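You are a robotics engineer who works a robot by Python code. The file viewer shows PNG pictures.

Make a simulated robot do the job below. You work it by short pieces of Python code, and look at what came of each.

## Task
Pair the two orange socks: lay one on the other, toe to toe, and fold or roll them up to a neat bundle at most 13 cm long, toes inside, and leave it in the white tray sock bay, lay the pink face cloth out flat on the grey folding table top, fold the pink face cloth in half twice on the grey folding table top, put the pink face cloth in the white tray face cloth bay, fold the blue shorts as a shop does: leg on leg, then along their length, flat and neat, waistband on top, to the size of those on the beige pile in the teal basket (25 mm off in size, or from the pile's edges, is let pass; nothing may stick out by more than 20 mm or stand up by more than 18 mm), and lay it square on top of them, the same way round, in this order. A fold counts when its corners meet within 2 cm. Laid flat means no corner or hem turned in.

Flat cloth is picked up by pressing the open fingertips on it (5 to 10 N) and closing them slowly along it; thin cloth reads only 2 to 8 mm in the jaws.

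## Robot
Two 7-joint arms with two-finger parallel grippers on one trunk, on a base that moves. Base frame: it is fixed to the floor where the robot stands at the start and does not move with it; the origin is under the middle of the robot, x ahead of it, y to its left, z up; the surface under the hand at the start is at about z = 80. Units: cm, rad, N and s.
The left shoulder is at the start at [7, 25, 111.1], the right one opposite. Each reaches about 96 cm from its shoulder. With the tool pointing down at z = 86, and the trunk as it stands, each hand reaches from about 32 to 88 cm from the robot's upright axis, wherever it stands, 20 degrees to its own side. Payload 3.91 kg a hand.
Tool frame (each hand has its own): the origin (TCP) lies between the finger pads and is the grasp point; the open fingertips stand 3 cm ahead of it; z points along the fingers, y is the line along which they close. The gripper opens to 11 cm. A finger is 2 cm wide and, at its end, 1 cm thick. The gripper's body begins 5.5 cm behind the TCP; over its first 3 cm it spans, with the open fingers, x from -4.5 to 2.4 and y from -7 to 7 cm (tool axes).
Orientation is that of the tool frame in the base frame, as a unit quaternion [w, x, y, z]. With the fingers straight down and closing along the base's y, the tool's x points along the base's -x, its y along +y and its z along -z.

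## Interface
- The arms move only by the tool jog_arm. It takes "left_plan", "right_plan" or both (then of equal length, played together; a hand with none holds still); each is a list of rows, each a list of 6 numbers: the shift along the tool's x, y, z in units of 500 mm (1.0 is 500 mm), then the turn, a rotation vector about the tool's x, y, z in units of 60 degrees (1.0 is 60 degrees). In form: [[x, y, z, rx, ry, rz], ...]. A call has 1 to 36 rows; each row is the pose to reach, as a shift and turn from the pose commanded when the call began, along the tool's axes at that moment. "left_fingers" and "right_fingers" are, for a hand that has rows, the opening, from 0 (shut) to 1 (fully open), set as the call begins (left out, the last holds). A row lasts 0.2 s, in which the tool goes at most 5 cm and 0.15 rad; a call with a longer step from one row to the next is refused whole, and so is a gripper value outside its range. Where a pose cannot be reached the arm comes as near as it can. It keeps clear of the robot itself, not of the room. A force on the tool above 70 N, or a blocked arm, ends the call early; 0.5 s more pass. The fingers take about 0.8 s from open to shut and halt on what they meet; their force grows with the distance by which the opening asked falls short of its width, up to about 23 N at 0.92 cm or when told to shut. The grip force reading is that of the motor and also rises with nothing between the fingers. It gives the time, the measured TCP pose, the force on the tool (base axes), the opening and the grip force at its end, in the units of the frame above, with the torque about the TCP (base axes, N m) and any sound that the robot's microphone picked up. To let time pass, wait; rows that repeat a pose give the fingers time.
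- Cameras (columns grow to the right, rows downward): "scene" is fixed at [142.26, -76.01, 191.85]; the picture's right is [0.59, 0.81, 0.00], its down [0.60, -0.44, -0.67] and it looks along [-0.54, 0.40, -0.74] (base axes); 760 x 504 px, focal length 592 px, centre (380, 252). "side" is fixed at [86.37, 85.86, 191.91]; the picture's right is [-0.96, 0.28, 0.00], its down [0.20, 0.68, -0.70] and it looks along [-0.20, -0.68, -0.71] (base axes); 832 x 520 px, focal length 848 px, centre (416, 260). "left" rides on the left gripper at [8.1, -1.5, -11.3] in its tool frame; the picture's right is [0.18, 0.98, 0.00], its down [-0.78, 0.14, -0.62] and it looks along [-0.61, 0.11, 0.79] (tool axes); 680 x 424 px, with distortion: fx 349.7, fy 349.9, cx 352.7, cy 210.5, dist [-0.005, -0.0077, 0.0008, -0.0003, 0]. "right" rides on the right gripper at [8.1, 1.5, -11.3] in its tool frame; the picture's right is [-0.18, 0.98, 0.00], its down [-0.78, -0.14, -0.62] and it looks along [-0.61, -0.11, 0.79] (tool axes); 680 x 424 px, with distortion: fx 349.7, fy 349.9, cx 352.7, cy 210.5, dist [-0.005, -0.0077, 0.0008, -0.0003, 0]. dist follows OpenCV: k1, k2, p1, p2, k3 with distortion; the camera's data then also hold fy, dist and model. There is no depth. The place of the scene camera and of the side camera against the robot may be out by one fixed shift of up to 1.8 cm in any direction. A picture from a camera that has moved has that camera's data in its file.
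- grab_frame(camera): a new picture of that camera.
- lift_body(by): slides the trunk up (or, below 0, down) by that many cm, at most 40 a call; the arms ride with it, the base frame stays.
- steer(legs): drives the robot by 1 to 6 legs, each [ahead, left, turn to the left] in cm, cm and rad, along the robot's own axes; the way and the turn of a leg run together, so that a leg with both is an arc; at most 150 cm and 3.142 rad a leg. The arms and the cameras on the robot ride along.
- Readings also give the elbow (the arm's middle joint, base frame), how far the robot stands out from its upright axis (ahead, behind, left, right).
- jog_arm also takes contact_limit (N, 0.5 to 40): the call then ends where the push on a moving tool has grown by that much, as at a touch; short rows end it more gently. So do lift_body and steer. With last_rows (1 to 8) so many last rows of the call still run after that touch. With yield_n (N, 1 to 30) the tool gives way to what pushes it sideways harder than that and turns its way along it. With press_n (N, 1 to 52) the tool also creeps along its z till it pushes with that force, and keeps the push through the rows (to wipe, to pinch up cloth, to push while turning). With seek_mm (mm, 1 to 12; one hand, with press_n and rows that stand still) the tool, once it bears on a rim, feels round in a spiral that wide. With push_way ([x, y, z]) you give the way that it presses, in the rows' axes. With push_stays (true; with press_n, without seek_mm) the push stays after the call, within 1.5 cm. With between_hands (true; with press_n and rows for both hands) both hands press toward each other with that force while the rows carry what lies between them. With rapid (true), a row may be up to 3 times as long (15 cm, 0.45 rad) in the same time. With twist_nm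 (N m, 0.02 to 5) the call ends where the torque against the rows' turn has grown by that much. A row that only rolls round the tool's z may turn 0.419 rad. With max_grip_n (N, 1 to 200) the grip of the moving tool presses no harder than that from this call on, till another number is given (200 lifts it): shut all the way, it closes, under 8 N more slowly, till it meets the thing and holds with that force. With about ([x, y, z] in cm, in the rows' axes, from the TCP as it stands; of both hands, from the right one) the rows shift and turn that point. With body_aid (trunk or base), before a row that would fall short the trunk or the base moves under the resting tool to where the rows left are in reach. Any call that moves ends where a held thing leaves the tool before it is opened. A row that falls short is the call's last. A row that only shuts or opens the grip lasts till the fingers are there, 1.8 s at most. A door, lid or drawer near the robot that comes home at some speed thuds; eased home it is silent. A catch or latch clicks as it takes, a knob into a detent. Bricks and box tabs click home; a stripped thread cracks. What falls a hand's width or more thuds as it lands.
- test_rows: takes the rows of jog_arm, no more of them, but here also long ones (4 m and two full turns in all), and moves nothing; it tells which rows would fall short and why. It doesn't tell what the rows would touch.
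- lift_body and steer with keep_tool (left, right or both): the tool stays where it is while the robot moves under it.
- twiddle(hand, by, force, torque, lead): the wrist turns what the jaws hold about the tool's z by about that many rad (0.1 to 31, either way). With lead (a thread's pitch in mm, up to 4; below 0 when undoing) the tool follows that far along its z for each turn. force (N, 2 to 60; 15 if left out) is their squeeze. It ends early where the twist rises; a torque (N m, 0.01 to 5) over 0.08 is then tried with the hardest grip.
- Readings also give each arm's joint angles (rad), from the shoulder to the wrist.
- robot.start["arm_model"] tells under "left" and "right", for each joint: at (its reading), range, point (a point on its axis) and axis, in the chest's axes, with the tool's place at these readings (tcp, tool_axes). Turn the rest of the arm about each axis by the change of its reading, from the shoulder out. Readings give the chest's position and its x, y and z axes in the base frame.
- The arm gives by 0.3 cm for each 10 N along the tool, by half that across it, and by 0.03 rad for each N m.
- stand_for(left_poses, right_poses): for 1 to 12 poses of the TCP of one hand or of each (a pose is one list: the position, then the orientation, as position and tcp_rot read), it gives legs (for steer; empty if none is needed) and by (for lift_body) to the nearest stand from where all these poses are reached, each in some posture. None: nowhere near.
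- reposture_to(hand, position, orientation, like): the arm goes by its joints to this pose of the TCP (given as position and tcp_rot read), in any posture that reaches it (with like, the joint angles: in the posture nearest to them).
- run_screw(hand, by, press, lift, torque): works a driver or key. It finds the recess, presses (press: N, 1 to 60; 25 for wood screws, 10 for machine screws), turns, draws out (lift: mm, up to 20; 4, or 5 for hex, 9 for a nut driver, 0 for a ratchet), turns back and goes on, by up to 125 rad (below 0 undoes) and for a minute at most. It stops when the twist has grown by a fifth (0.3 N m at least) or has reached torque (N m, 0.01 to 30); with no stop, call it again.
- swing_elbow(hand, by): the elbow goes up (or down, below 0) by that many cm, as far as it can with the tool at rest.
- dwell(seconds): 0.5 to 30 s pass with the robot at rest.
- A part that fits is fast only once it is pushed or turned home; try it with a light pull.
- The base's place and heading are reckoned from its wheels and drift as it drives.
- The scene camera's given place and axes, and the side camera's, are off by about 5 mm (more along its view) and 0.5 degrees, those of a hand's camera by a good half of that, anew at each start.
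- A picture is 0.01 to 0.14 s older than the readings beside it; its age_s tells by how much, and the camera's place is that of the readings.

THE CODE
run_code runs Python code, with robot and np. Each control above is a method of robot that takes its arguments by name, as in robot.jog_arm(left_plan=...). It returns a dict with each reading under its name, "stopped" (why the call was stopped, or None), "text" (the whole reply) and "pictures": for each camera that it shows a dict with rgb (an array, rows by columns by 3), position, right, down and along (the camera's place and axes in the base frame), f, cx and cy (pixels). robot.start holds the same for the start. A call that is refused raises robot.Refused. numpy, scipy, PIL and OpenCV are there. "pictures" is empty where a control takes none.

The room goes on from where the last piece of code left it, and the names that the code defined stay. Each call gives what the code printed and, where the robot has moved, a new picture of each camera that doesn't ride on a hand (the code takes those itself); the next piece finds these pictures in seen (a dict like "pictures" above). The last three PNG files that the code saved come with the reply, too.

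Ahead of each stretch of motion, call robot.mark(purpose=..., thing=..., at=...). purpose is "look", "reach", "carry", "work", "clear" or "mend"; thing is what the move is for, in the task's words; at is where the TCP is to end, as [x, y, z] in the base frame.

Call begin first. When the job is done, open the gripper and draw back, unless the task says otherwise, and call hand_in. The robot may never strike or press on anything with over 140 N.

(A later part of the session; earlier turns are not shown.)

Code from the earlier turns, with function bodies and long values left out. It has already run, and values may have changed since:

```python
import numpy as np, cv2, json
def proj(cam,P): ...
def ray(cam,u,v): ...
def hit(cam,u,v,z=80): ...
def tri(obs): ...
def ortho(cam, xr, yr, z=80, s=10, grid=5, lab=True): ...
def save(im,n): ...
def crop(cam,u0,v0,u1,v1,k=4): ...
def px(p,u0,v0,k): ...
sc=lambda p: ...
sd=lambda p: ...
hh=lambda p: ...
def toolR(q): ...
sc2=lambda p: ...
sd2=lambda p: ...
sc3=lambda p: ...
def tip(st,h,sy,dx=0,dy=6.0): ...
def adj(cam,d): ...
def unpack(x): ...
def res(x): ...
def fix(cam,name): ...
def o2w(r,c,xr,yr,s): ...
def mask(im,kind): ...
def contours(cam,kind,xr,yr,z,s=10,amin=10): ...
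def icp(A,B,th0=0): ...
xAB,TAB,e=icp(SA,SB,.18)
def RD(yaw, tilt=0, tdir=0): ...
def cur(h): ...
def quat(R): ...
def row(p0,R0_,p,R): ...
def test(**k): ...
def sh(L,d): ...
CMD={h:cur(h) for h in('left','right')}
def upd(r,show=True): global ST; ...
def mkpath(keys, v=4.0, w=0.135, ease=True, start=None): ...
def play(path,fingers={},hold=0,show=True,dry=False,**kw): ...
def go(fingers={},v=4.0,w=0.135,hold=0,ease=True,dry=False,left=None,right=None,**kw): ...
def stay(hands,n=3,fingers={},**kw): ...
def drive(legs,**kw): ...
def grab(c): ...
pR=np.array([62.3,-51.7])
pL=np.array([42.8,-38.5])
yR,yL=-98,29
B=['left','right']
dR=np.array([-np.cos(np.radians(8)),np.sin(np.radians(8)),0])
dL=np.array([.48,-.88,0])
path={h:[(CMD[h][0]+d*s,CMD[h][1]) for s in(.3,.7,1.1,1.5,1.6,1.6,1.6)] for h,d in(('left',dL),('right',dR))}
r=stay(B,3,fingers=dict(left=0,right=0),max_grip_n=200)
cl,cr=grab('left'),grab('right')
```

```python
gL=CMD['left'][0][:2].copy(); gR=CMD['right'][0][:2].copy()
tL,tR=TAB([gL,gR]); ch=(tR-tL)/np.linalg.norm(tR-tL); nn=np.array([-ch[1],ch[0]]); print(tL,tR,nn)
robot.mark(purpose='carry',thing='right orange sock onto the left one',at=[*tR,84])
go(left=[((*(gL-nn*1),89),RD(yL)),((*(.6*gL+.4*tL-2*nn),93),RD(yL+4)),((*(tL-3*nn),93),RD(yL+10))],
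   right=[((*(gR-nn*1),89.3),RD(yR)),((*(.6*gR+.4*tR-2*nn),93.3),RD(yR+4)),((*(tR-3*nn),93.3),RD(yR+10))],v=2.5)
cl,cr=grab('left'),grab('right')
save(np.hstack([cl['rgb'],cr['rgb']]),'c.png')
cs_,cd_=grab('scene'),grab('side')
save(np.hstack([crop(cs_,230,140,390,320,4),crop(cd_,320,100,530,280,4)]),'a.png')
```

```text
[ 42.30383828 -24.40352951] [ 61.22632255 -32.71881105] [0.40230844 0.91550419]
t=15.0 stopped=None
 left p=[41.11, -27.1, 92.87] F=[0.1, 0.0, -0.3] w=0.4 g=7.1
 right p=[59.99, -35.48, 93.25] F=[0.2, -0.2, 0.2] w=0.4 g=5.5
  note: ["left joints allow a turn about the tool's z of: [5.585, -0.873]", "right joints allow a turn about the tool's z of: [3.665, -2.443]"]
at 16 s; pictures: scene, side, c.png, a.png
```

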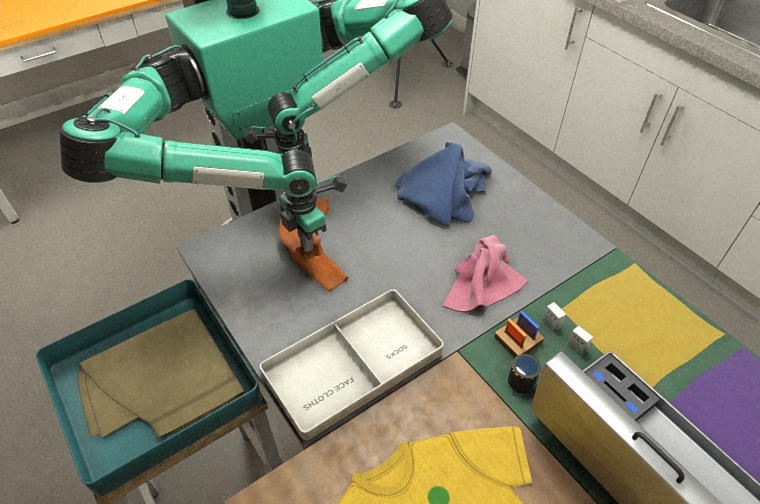

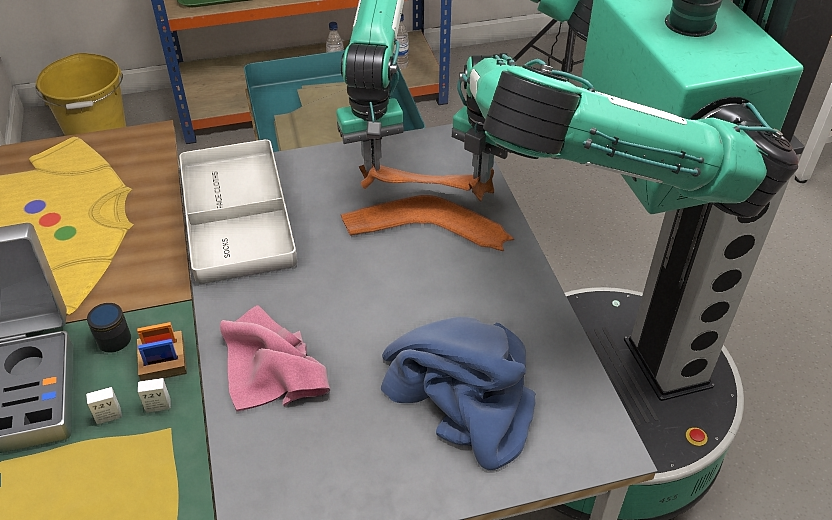

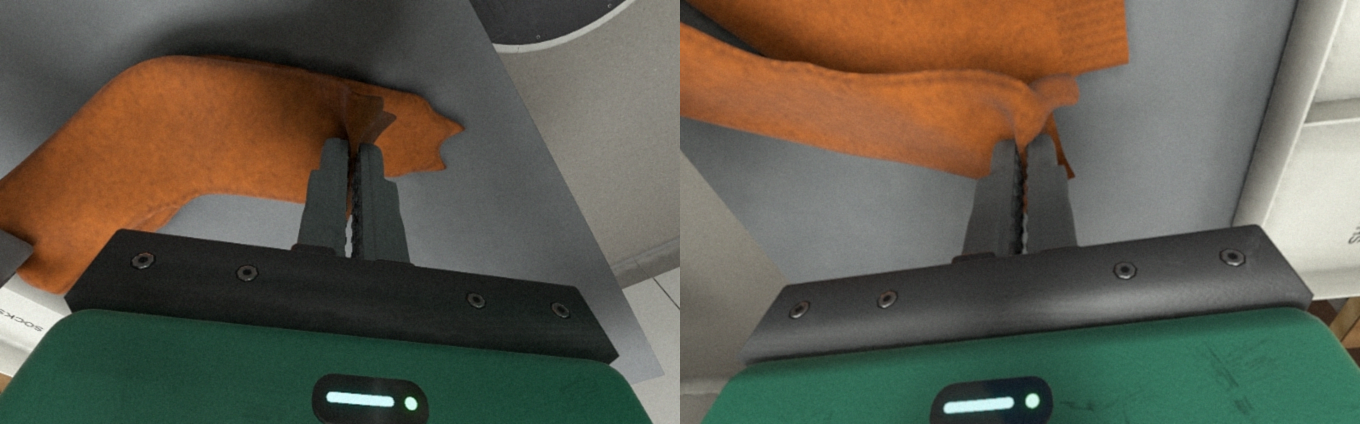

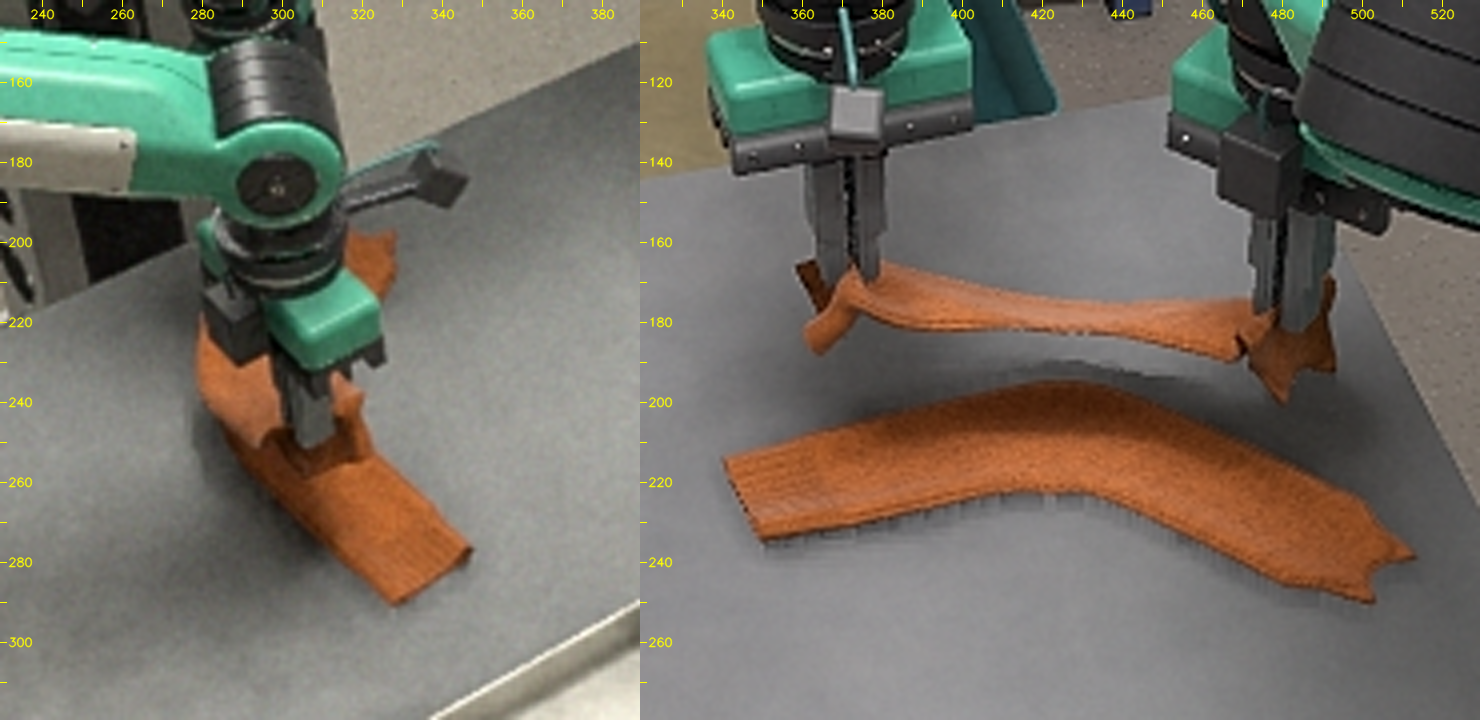

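```python
go(left=[((*(tL-2.3*nn),89.3),RD(yL+10)),((*(tL-0.9*nn),86.8),RD(yL+10)),((*tL,83.6),RD(yL+10))],
   right=[((*(tR-2.3*nn),89.6),RD(yR+10)),((*(tR-0.9*nn),87.1),RD(yR+10)),((*tR,83.9),RD(yR+10))],v=1.5)
def hands(n='c.png'):
    global cl,cr
    cl,cr=grab('left'),grab('right'); save(np.hstack([cl['rgb'],cr['rgb']]),n)
def fixed():
    global cs_,cd_
    cs_,cd_=grab('scene'),grab('side')
hands();fixed()
save(np.hstack([crop(cs_,230,160,390,320,4),crop(cd_,320,120,530,280,4)]),'a.png')
```

```text
t=21.6 stopped=None
 left p=[42.36, -24.4, 83.52] F=[0.0, -0.2, 1.2] w=0.4 g=7.1
 right p=[61.22, -32.8, 83.84] F=[0.1, -0.3, 0.3] w=0.4 g=5.4
  note: ["left joints allow a turn about the tool's z of: [5.585, -0.349]", "right joints allow a turn about the tool's z of: [3.491, -2.443]"]
at 22 s; pictures: scene, side, c.png, a.png
```

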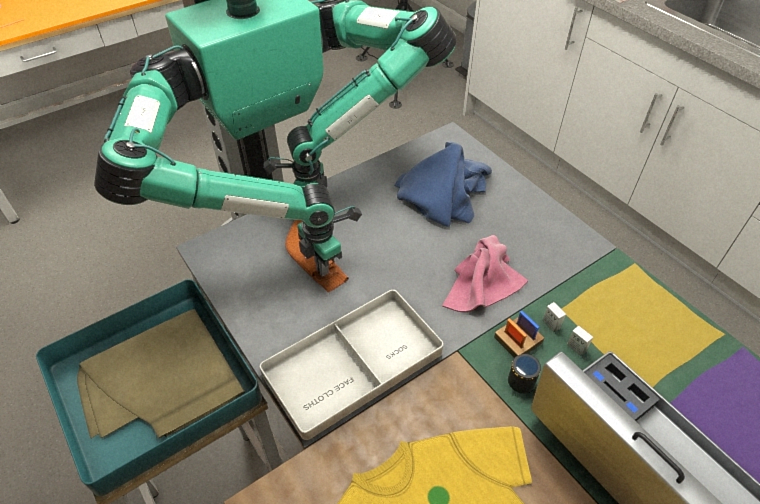

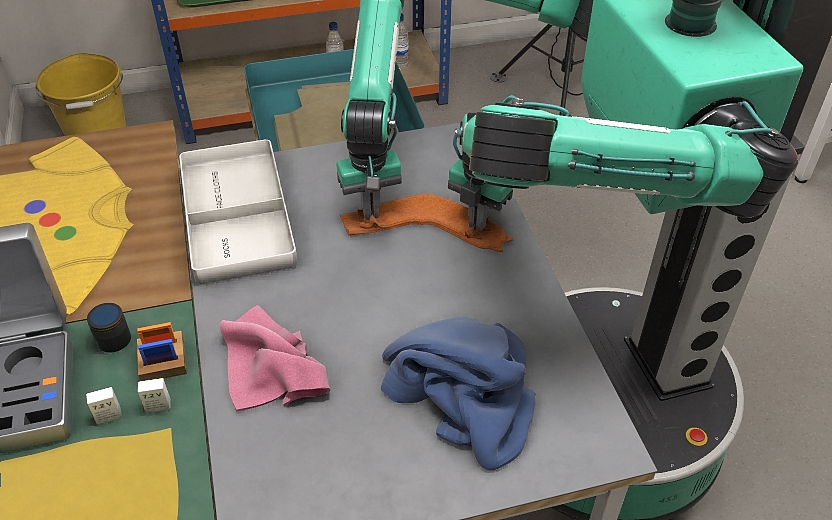

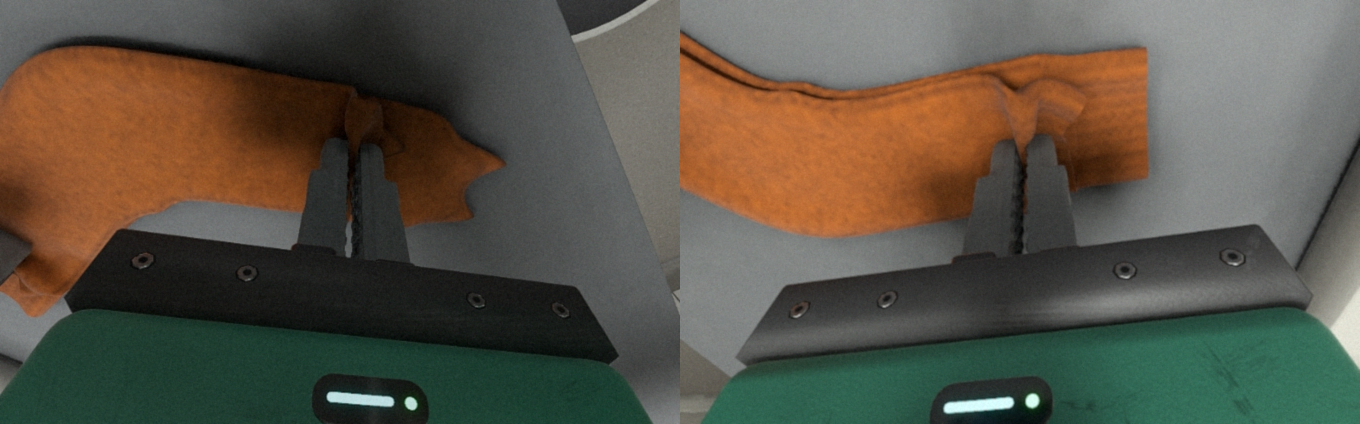

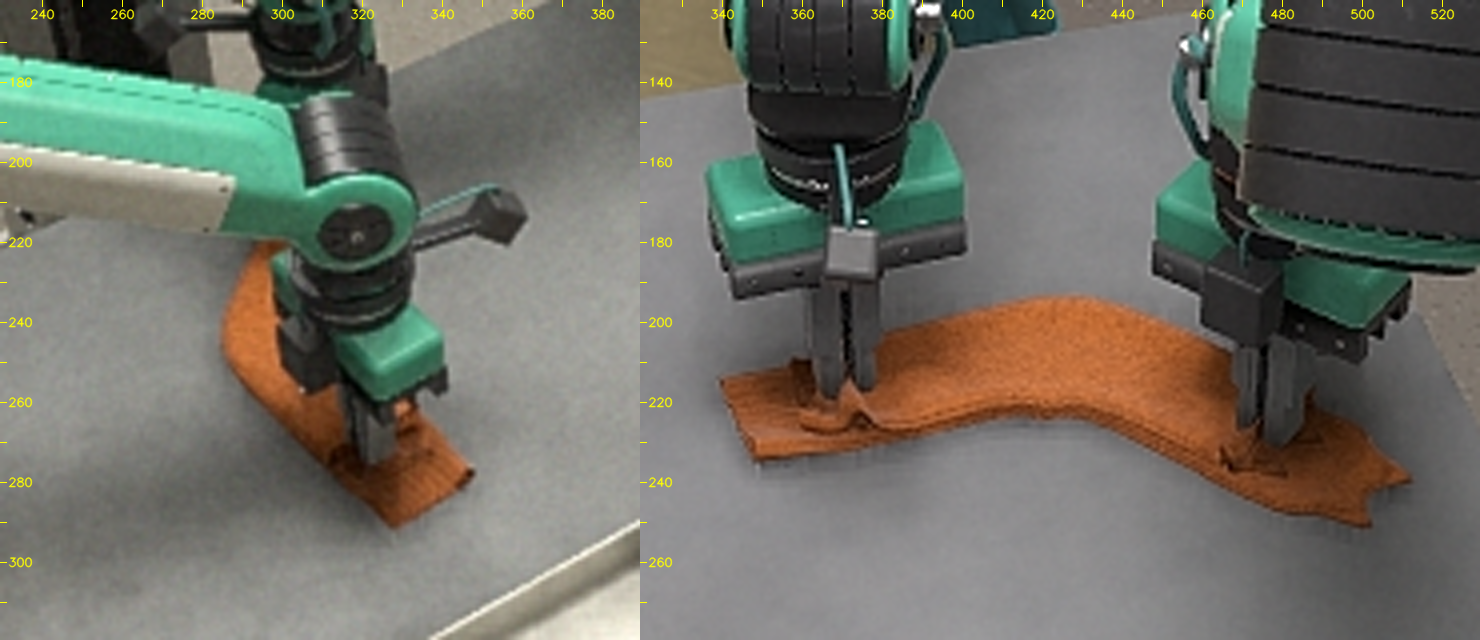

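```python
def rot2(v,deg):
    a=np.radians(deg); c,s=np.cos(a),np.sin(a); v=np.array(v,float); v[:2]=[c*v[0]-s*v[1],s*v[0]+c*v[1]]; return v
Z=np.array([0,0,1.])
robot.mark(purpose='clear',thing='orange socks',at=[*tR,88])
path={h:[(CMD[h][0]-rot2(d,10)*s+Z*z,CMD[h][1]) for s,z in((1.2,0.05),(1.8,.05),(1.8,.6),(1.8,2.2),(1.8,3.5))] for h,d in(('left',dL),('right',dR))}
play(path,fingers=dict(left=4.2,right=4.2))
hands();fixed()
save(np.hstack([crop(cs_,230,160,390,320,4),crop(cd_,320,120,530,280,4)]),'a.png')
```

```text
t=23.1 stopped=None
 left p=[41.26, -22.88, 87.0] F=[0.1, 0.1, -0.1] w=4.2 g=0.1
 right p=[62.96, -32.69, 87.31] F=[0.1, 0.2, -0.2] w=4.2 g=0.1
  note: ["left joints allow a turn about the tool's z of: [5.585, -0.698]", "right joints allow a turn about the tool's z of: [3.665, -2.443]"]
at 23 s; pictures: scene, side, c.png, a.png
```

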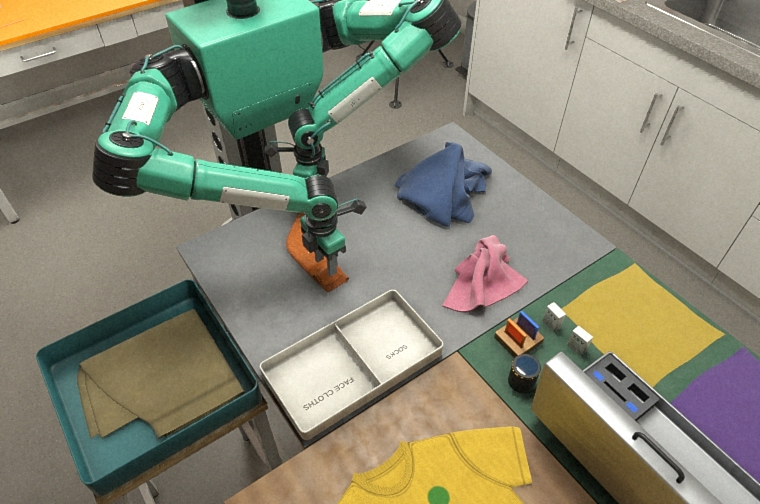

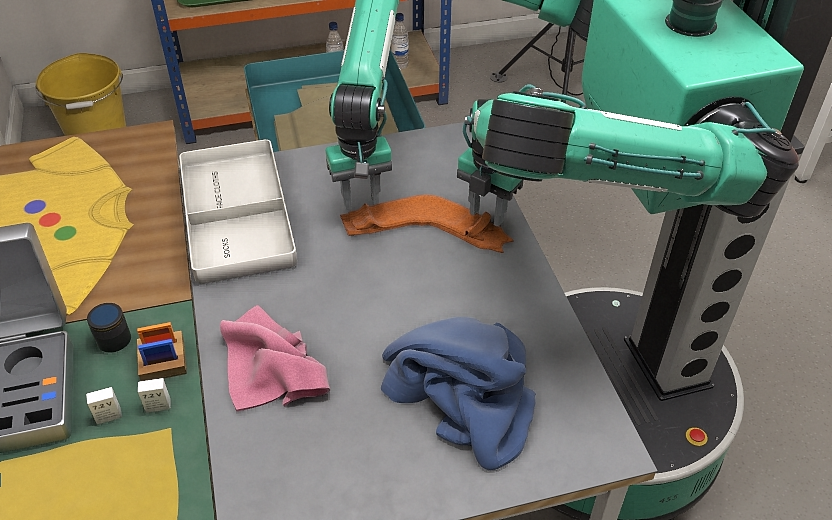

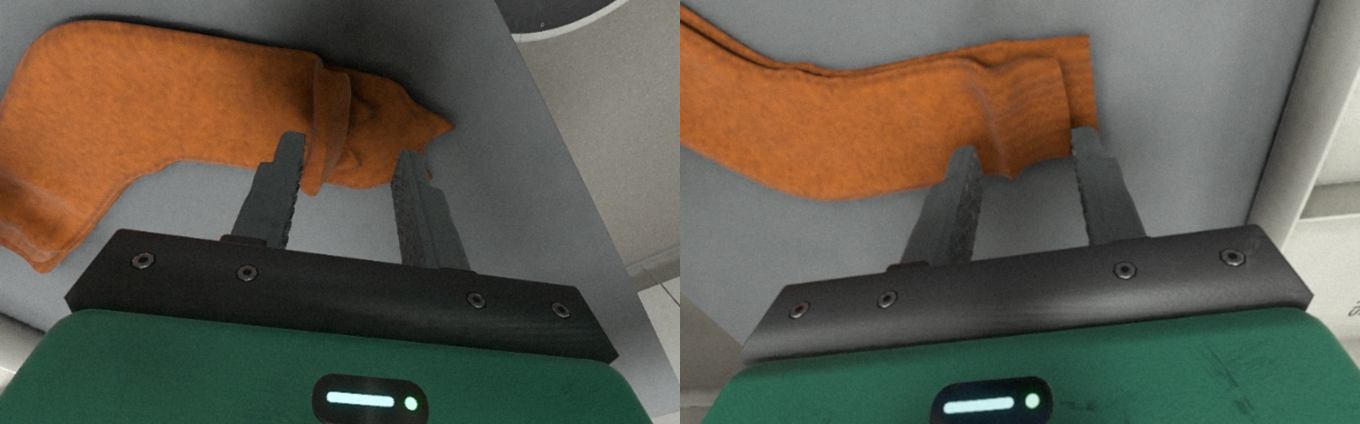

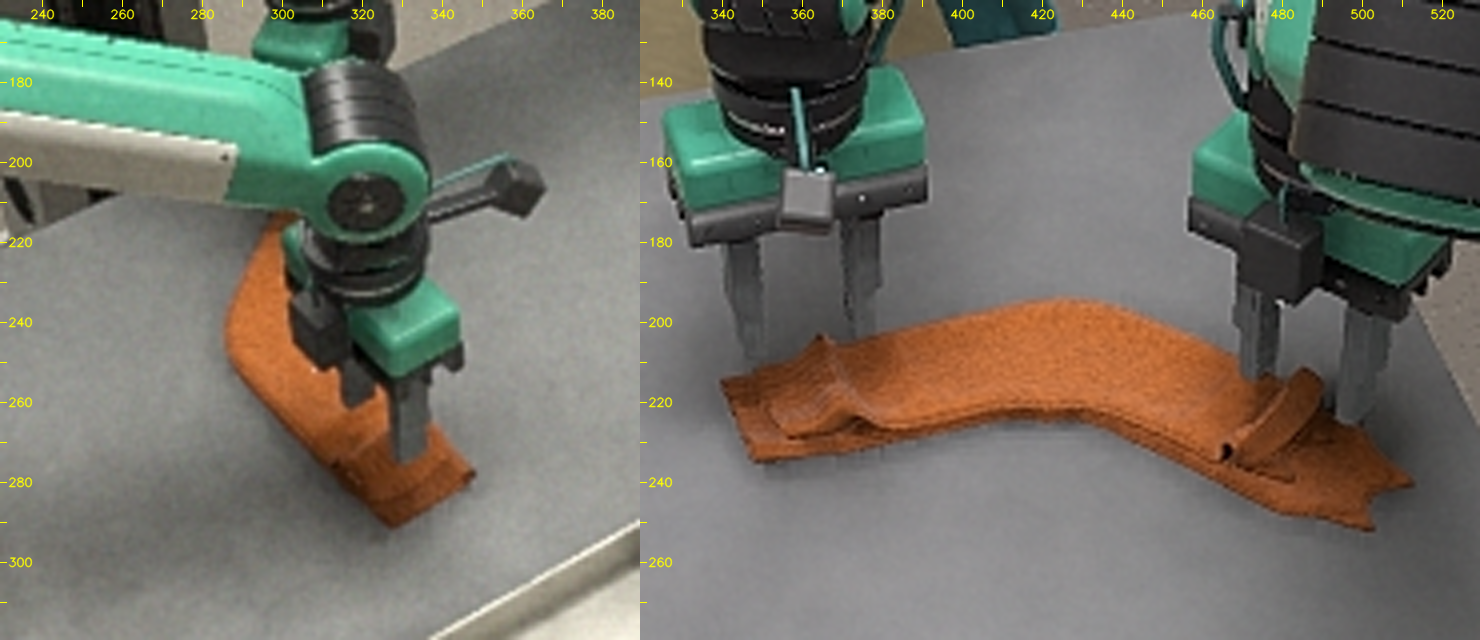

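```python
save(np.hstack([ortho(cl,(34,54),(-34,-14),z=80.6,s=35,grid=2),ortho(cd_,(34,54),(-34,-14),z=80.6,s=35,grid=2)]),'a.png')
save(crop(cl,240,20,480,220,5),'b.png')
```

```text
at 23 s; pictures: a.png, b.png
```

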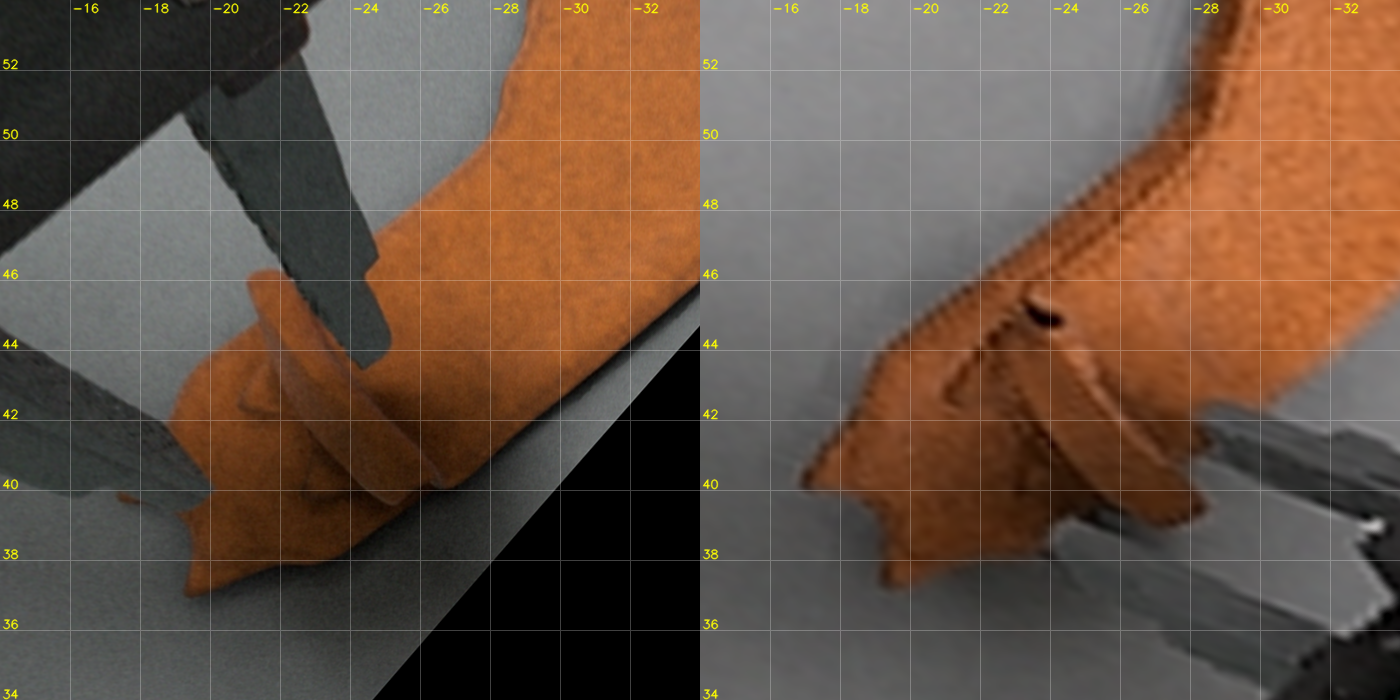

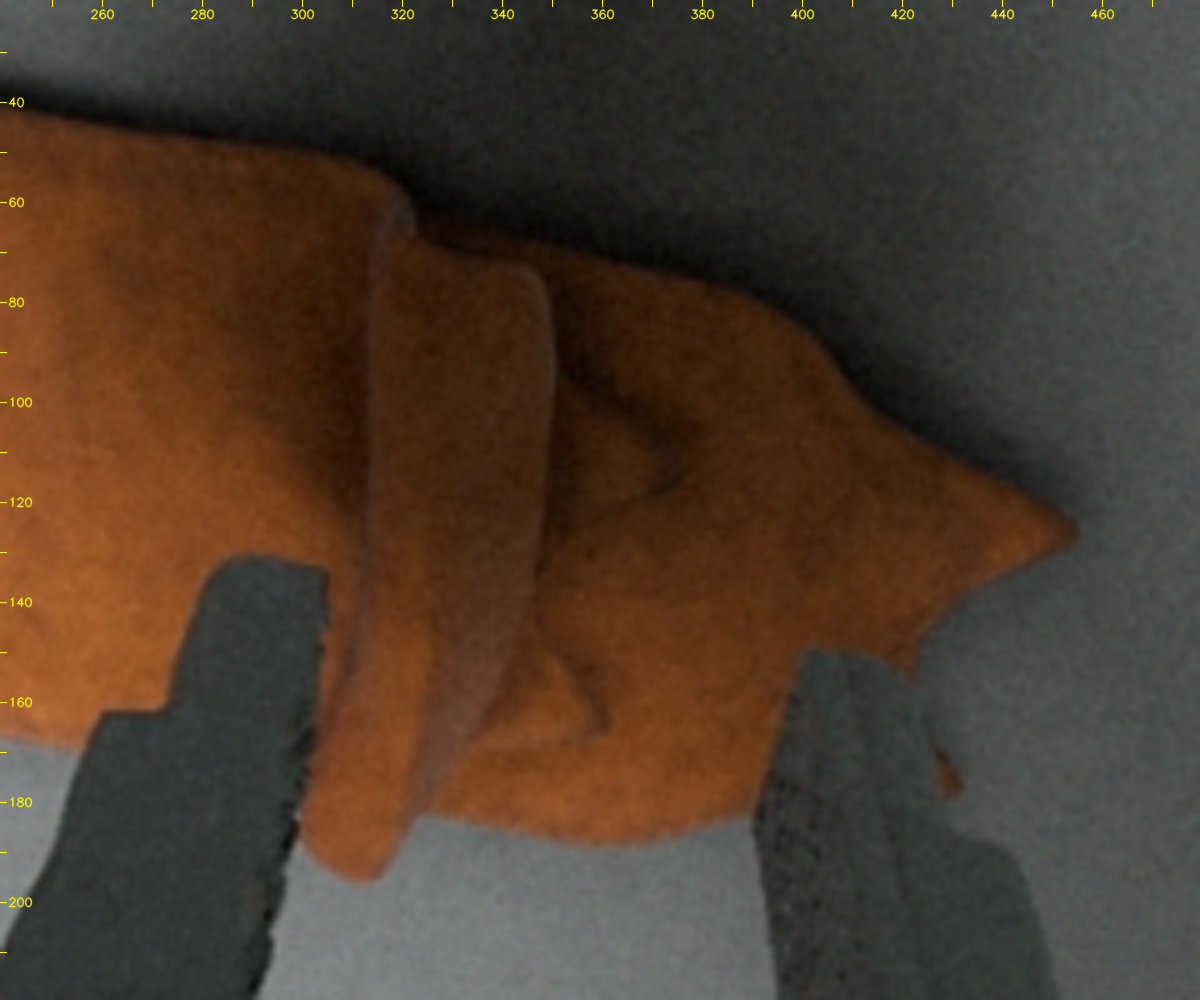

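```python
uo=np.array([-.58,.81,0]); c=np.array([42.3,-24.1,0])
robot.mark(purpose='mend',thing='upper orange sock toe',at=[42.3,-24.1,84])
go(left=[(c+Z*84.1,RD(36))],v=1.5,fingers=dict(left=3.6))
stay(['left'],1,fingers=dict(left=0))
go(left=[(c+uo*0.9+Z*87.2,RD(36))],v=1.5)
hands();fixed()
save(np.hstack([crop(cl,240,20,480,220,3),crop(cd_,420,160,540,260,6)]),'a.png')
```

```text
t=24.3 stopped=None
 left p=[42.34, -24.07, 84.0] F=[0.0, 0.0, 0.0] w=3.6 g=0.1
 right p=[62.98, -32.69, 87.29] F=[0.2, 0.3, -0.4] w=4.2 g=0.1
  note: ["left joints allow a turn about the tool's z of: [5.411, -0.524]"]
t=25.1 stopped=None
 left p=[42.36, -24.07, 84.04] F=[-0.1, -0.1, 0.0] w=0.38 g=23.0
 right p=[62.98, -32.69, 87.29] F=[0.3, 0.3, -0.4] w=4.2 g=0.2
  note: ["left joints allow a turn about the tool's z of: [5.411, -0.524]"]
t=26.3 stopped=None
 left p=[41.87, -23.32, 87.09] F=[0.0, -0.1, -0.1] w=0.38 g=23.5
 right p=[62.99, -32.68, 87.29] F=[0.3, 0.3, -0.4] w=4.2 g=0.1
  note: ["left joints allow a turn about the tool's z of: [5.411, -0.524]"]
at 26 s; pictures: scene, side, c.png, a.png
```

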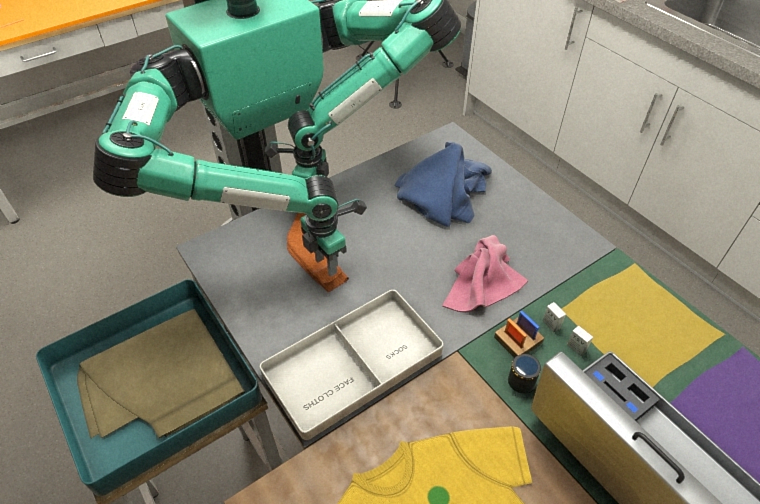

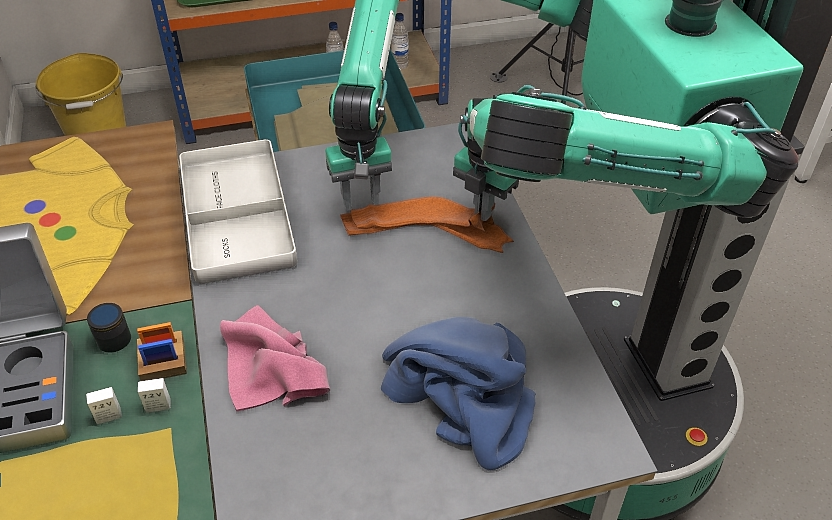

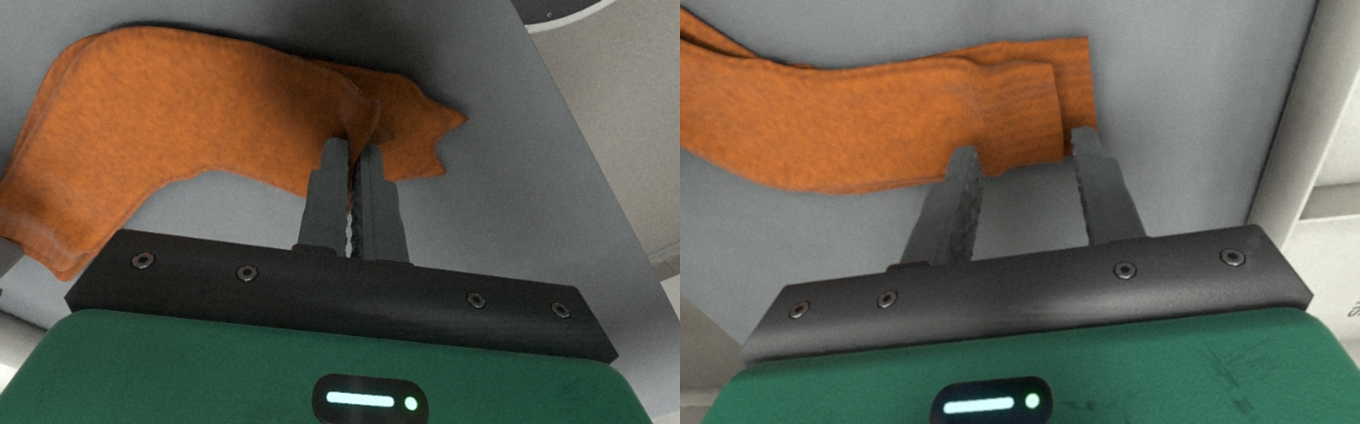

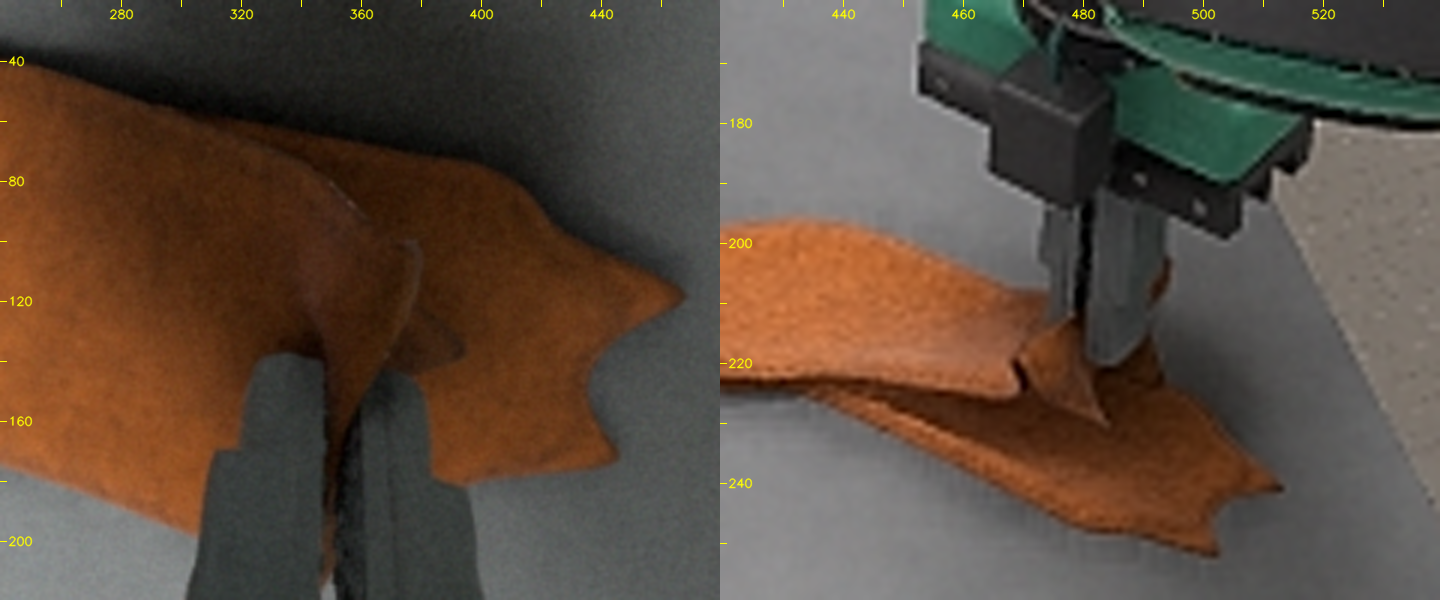

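```python
stay(['left'],2,fingers=dict(left=5))
hands();fixed()
save(np.hstack([ortho(cl,(34,70),(-40,-14),z=80.6,s=22,grid=2),ortho(cd_,(34,70),(-40,-14),z=80.6,s=22,grid=2)]),'a.png')
```

```text
t=27.5 stopped=None
 left p=[41.79, -23.29, 87.06] F=[0.2, 0.1, -0.1] w=5.03 g=0.1
 right p=[62.98, -32.68, 87.29] F=[0.4, 0.4, -0.4] w=4.2 g=0.1
  note: ["left joints allow a turn about the tool's z of: [5.411, -0.524]"]
at 28 s; pictures: scene, side, c.png, a.png
```

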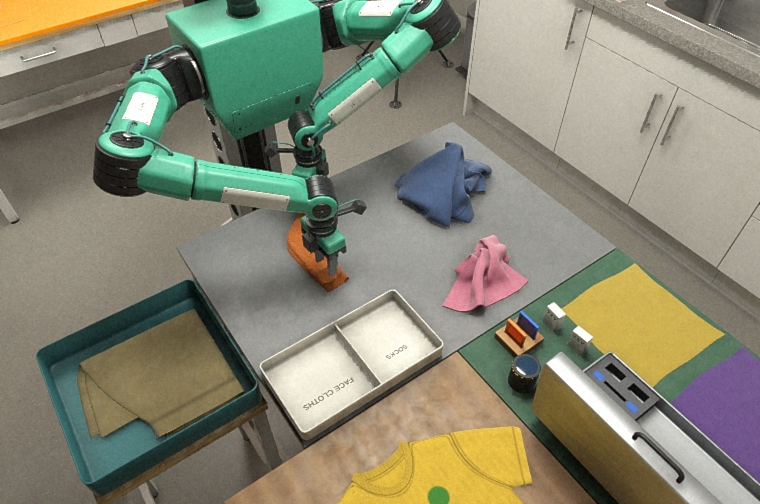

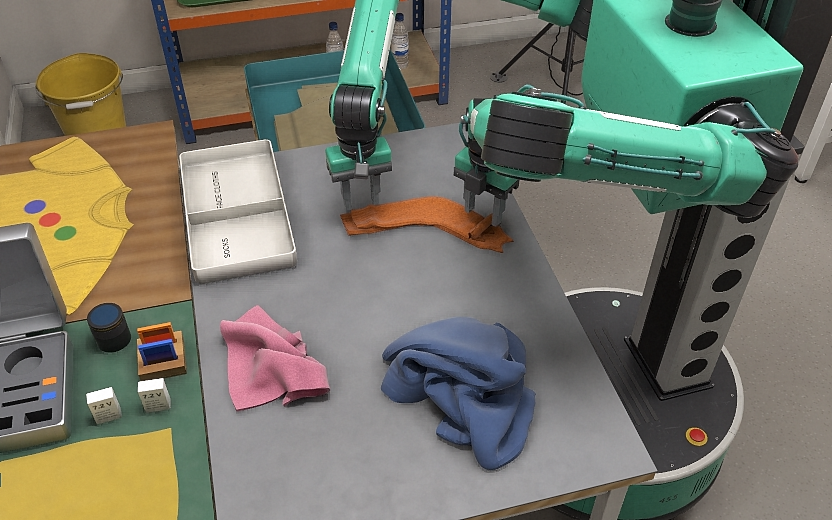

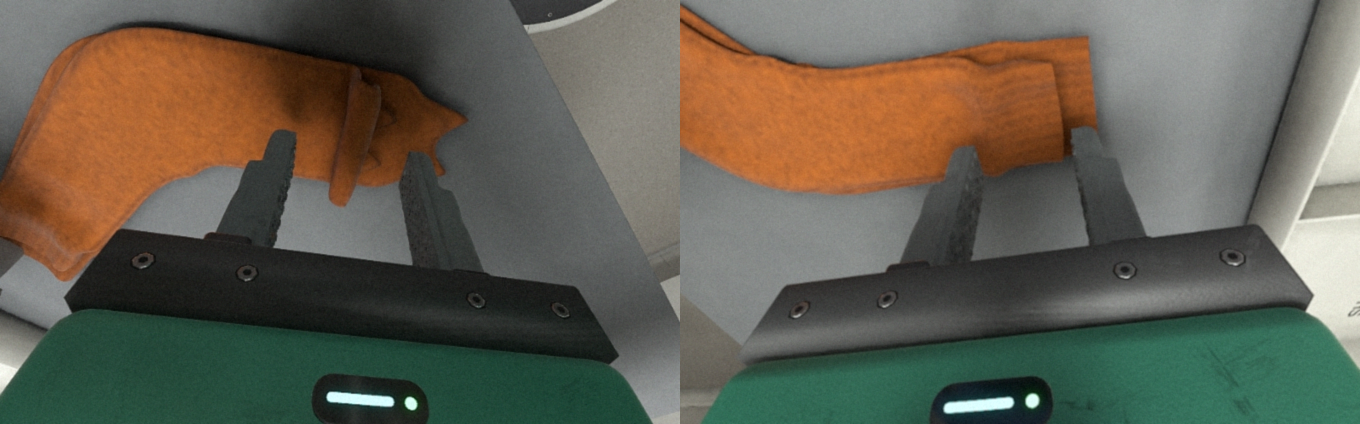

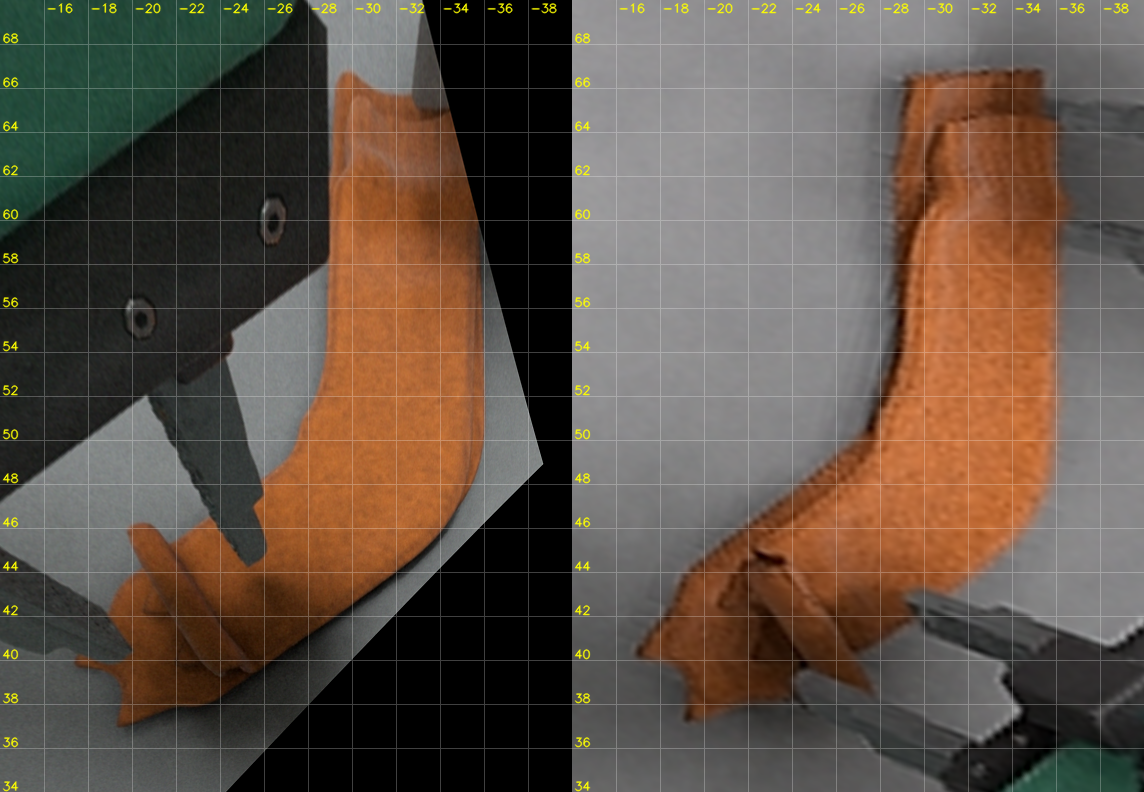

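```python
fin=np.array([42.1,-23.2,0]); uo=np.array([-.59,.807,0]); ino=np.degrees(np.arctan2(-uo[1],-uo[0]))
Rt=RD(36,1.5,ino)
c=fin+uo*1.6
robot.mark(purpose='reach',thing='toes of both orange socks',at=[*c[:2],83.3])
tgt=np.array([53,-32.2,0])
test(left=[(c+Z*83.3,Rt),((47,-28,90),RD(46)),(tgt+Z*84.5,RD(56))])
go(left=[(c+Z*86,Rt),(c+Z*83.9,Rt)],right=[((64,-41,91),RD(-88)),((65,-52,92),RD(-88))],fingers=dict(left=5.2),v=4.5)
hands()
save(ortho(cl,(34,54),(-34,-14),z=80.6,s=35,grid=2),'a.png')
```

```text
every row is in reach
t=29.4 stopped=None
 left p=[41.23, -21.91, 83.76] F=[0.0, -0.2, 0.0] w=5.33 g=0.0
 right p=[64.96, -52.1, 91.88] F=[0.3, 0.1, -0.2] w=4.2 g=0.0
  note: ["left joints allow a turn about the tool's z of: [5.585, -0.349]", "right joints allow a turn about the tool's z of: [3.84, -2.094]"]
at 29 s; pictures: scene, side, c.png, a.png
```

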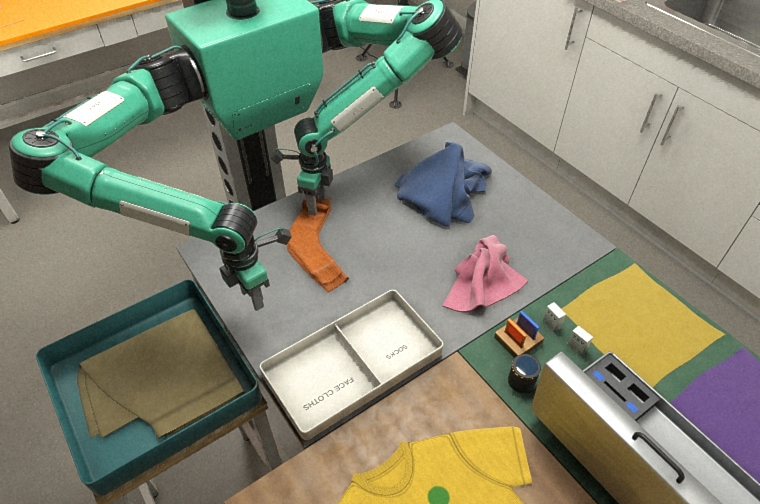

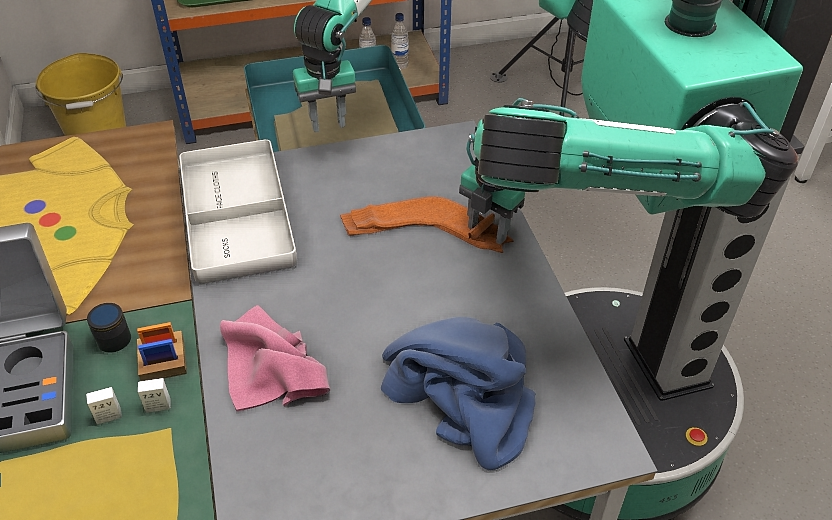

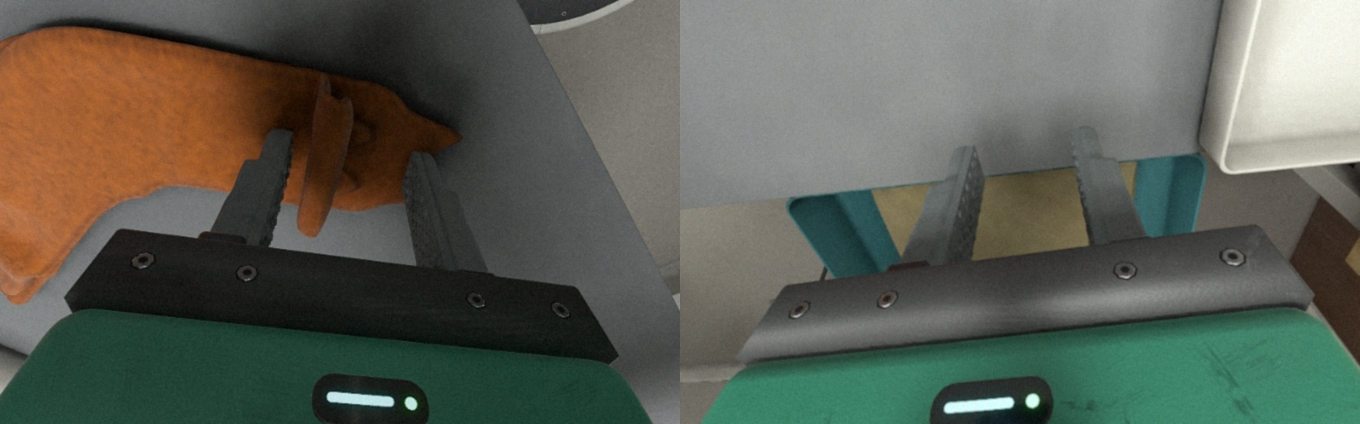

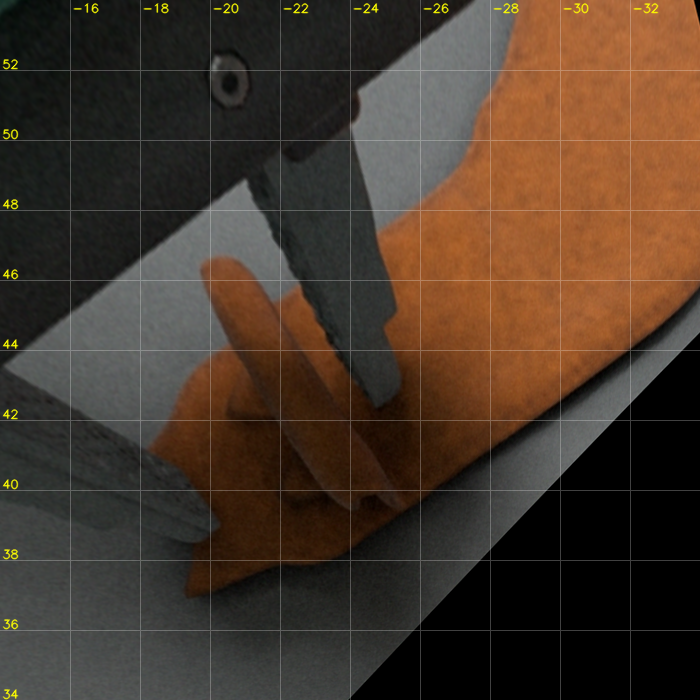

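```python
import functools
def quiet(r): pass
r=stay(['left'],6,press_n=7,push_stays=True)
p0,Rr_=CMD['left']
path={'left':[(p0-uo*min(0.145*(i+1),2.0),Rr_) for i in range(14)]}
r=play(path,fingers=dict(left=0),press_n=7,max_grip_n=7)
hands();fixed()
save(np.hstack([crop(cl,240,20,480,220,3),crop(cd_,420,170,540,270,6)]),'a.png')
```

```text
t=30.7 stopped=None
 left p=[41.18, -21.92, 83.18] F=[0.8, 0.9, 7.5] w=5.3 g=0.1
 right p=[64.96, -52.05, 91.87] F=[0.1, 0.0, -0.1] w=4.2 g=0.1
  note: ["left joints allow a turn about the tool's z of: [5.585, -0.349]"]
t=34.0 stopped=None
 left p=[42.44, -23.49, 83.23] F=[0.2, 0.2, 5.6] w=0.82 g=7.0
 right p=[64.95, -52.05, 91.9] F=[0.2, 0.1, -0.2] w=4.2 g=0.1
  note: ["left joints allow a turn about the tool's z of: [5.411, -0.524]"]
at 34 s; pictures: scene, side, c.png, a.png
```

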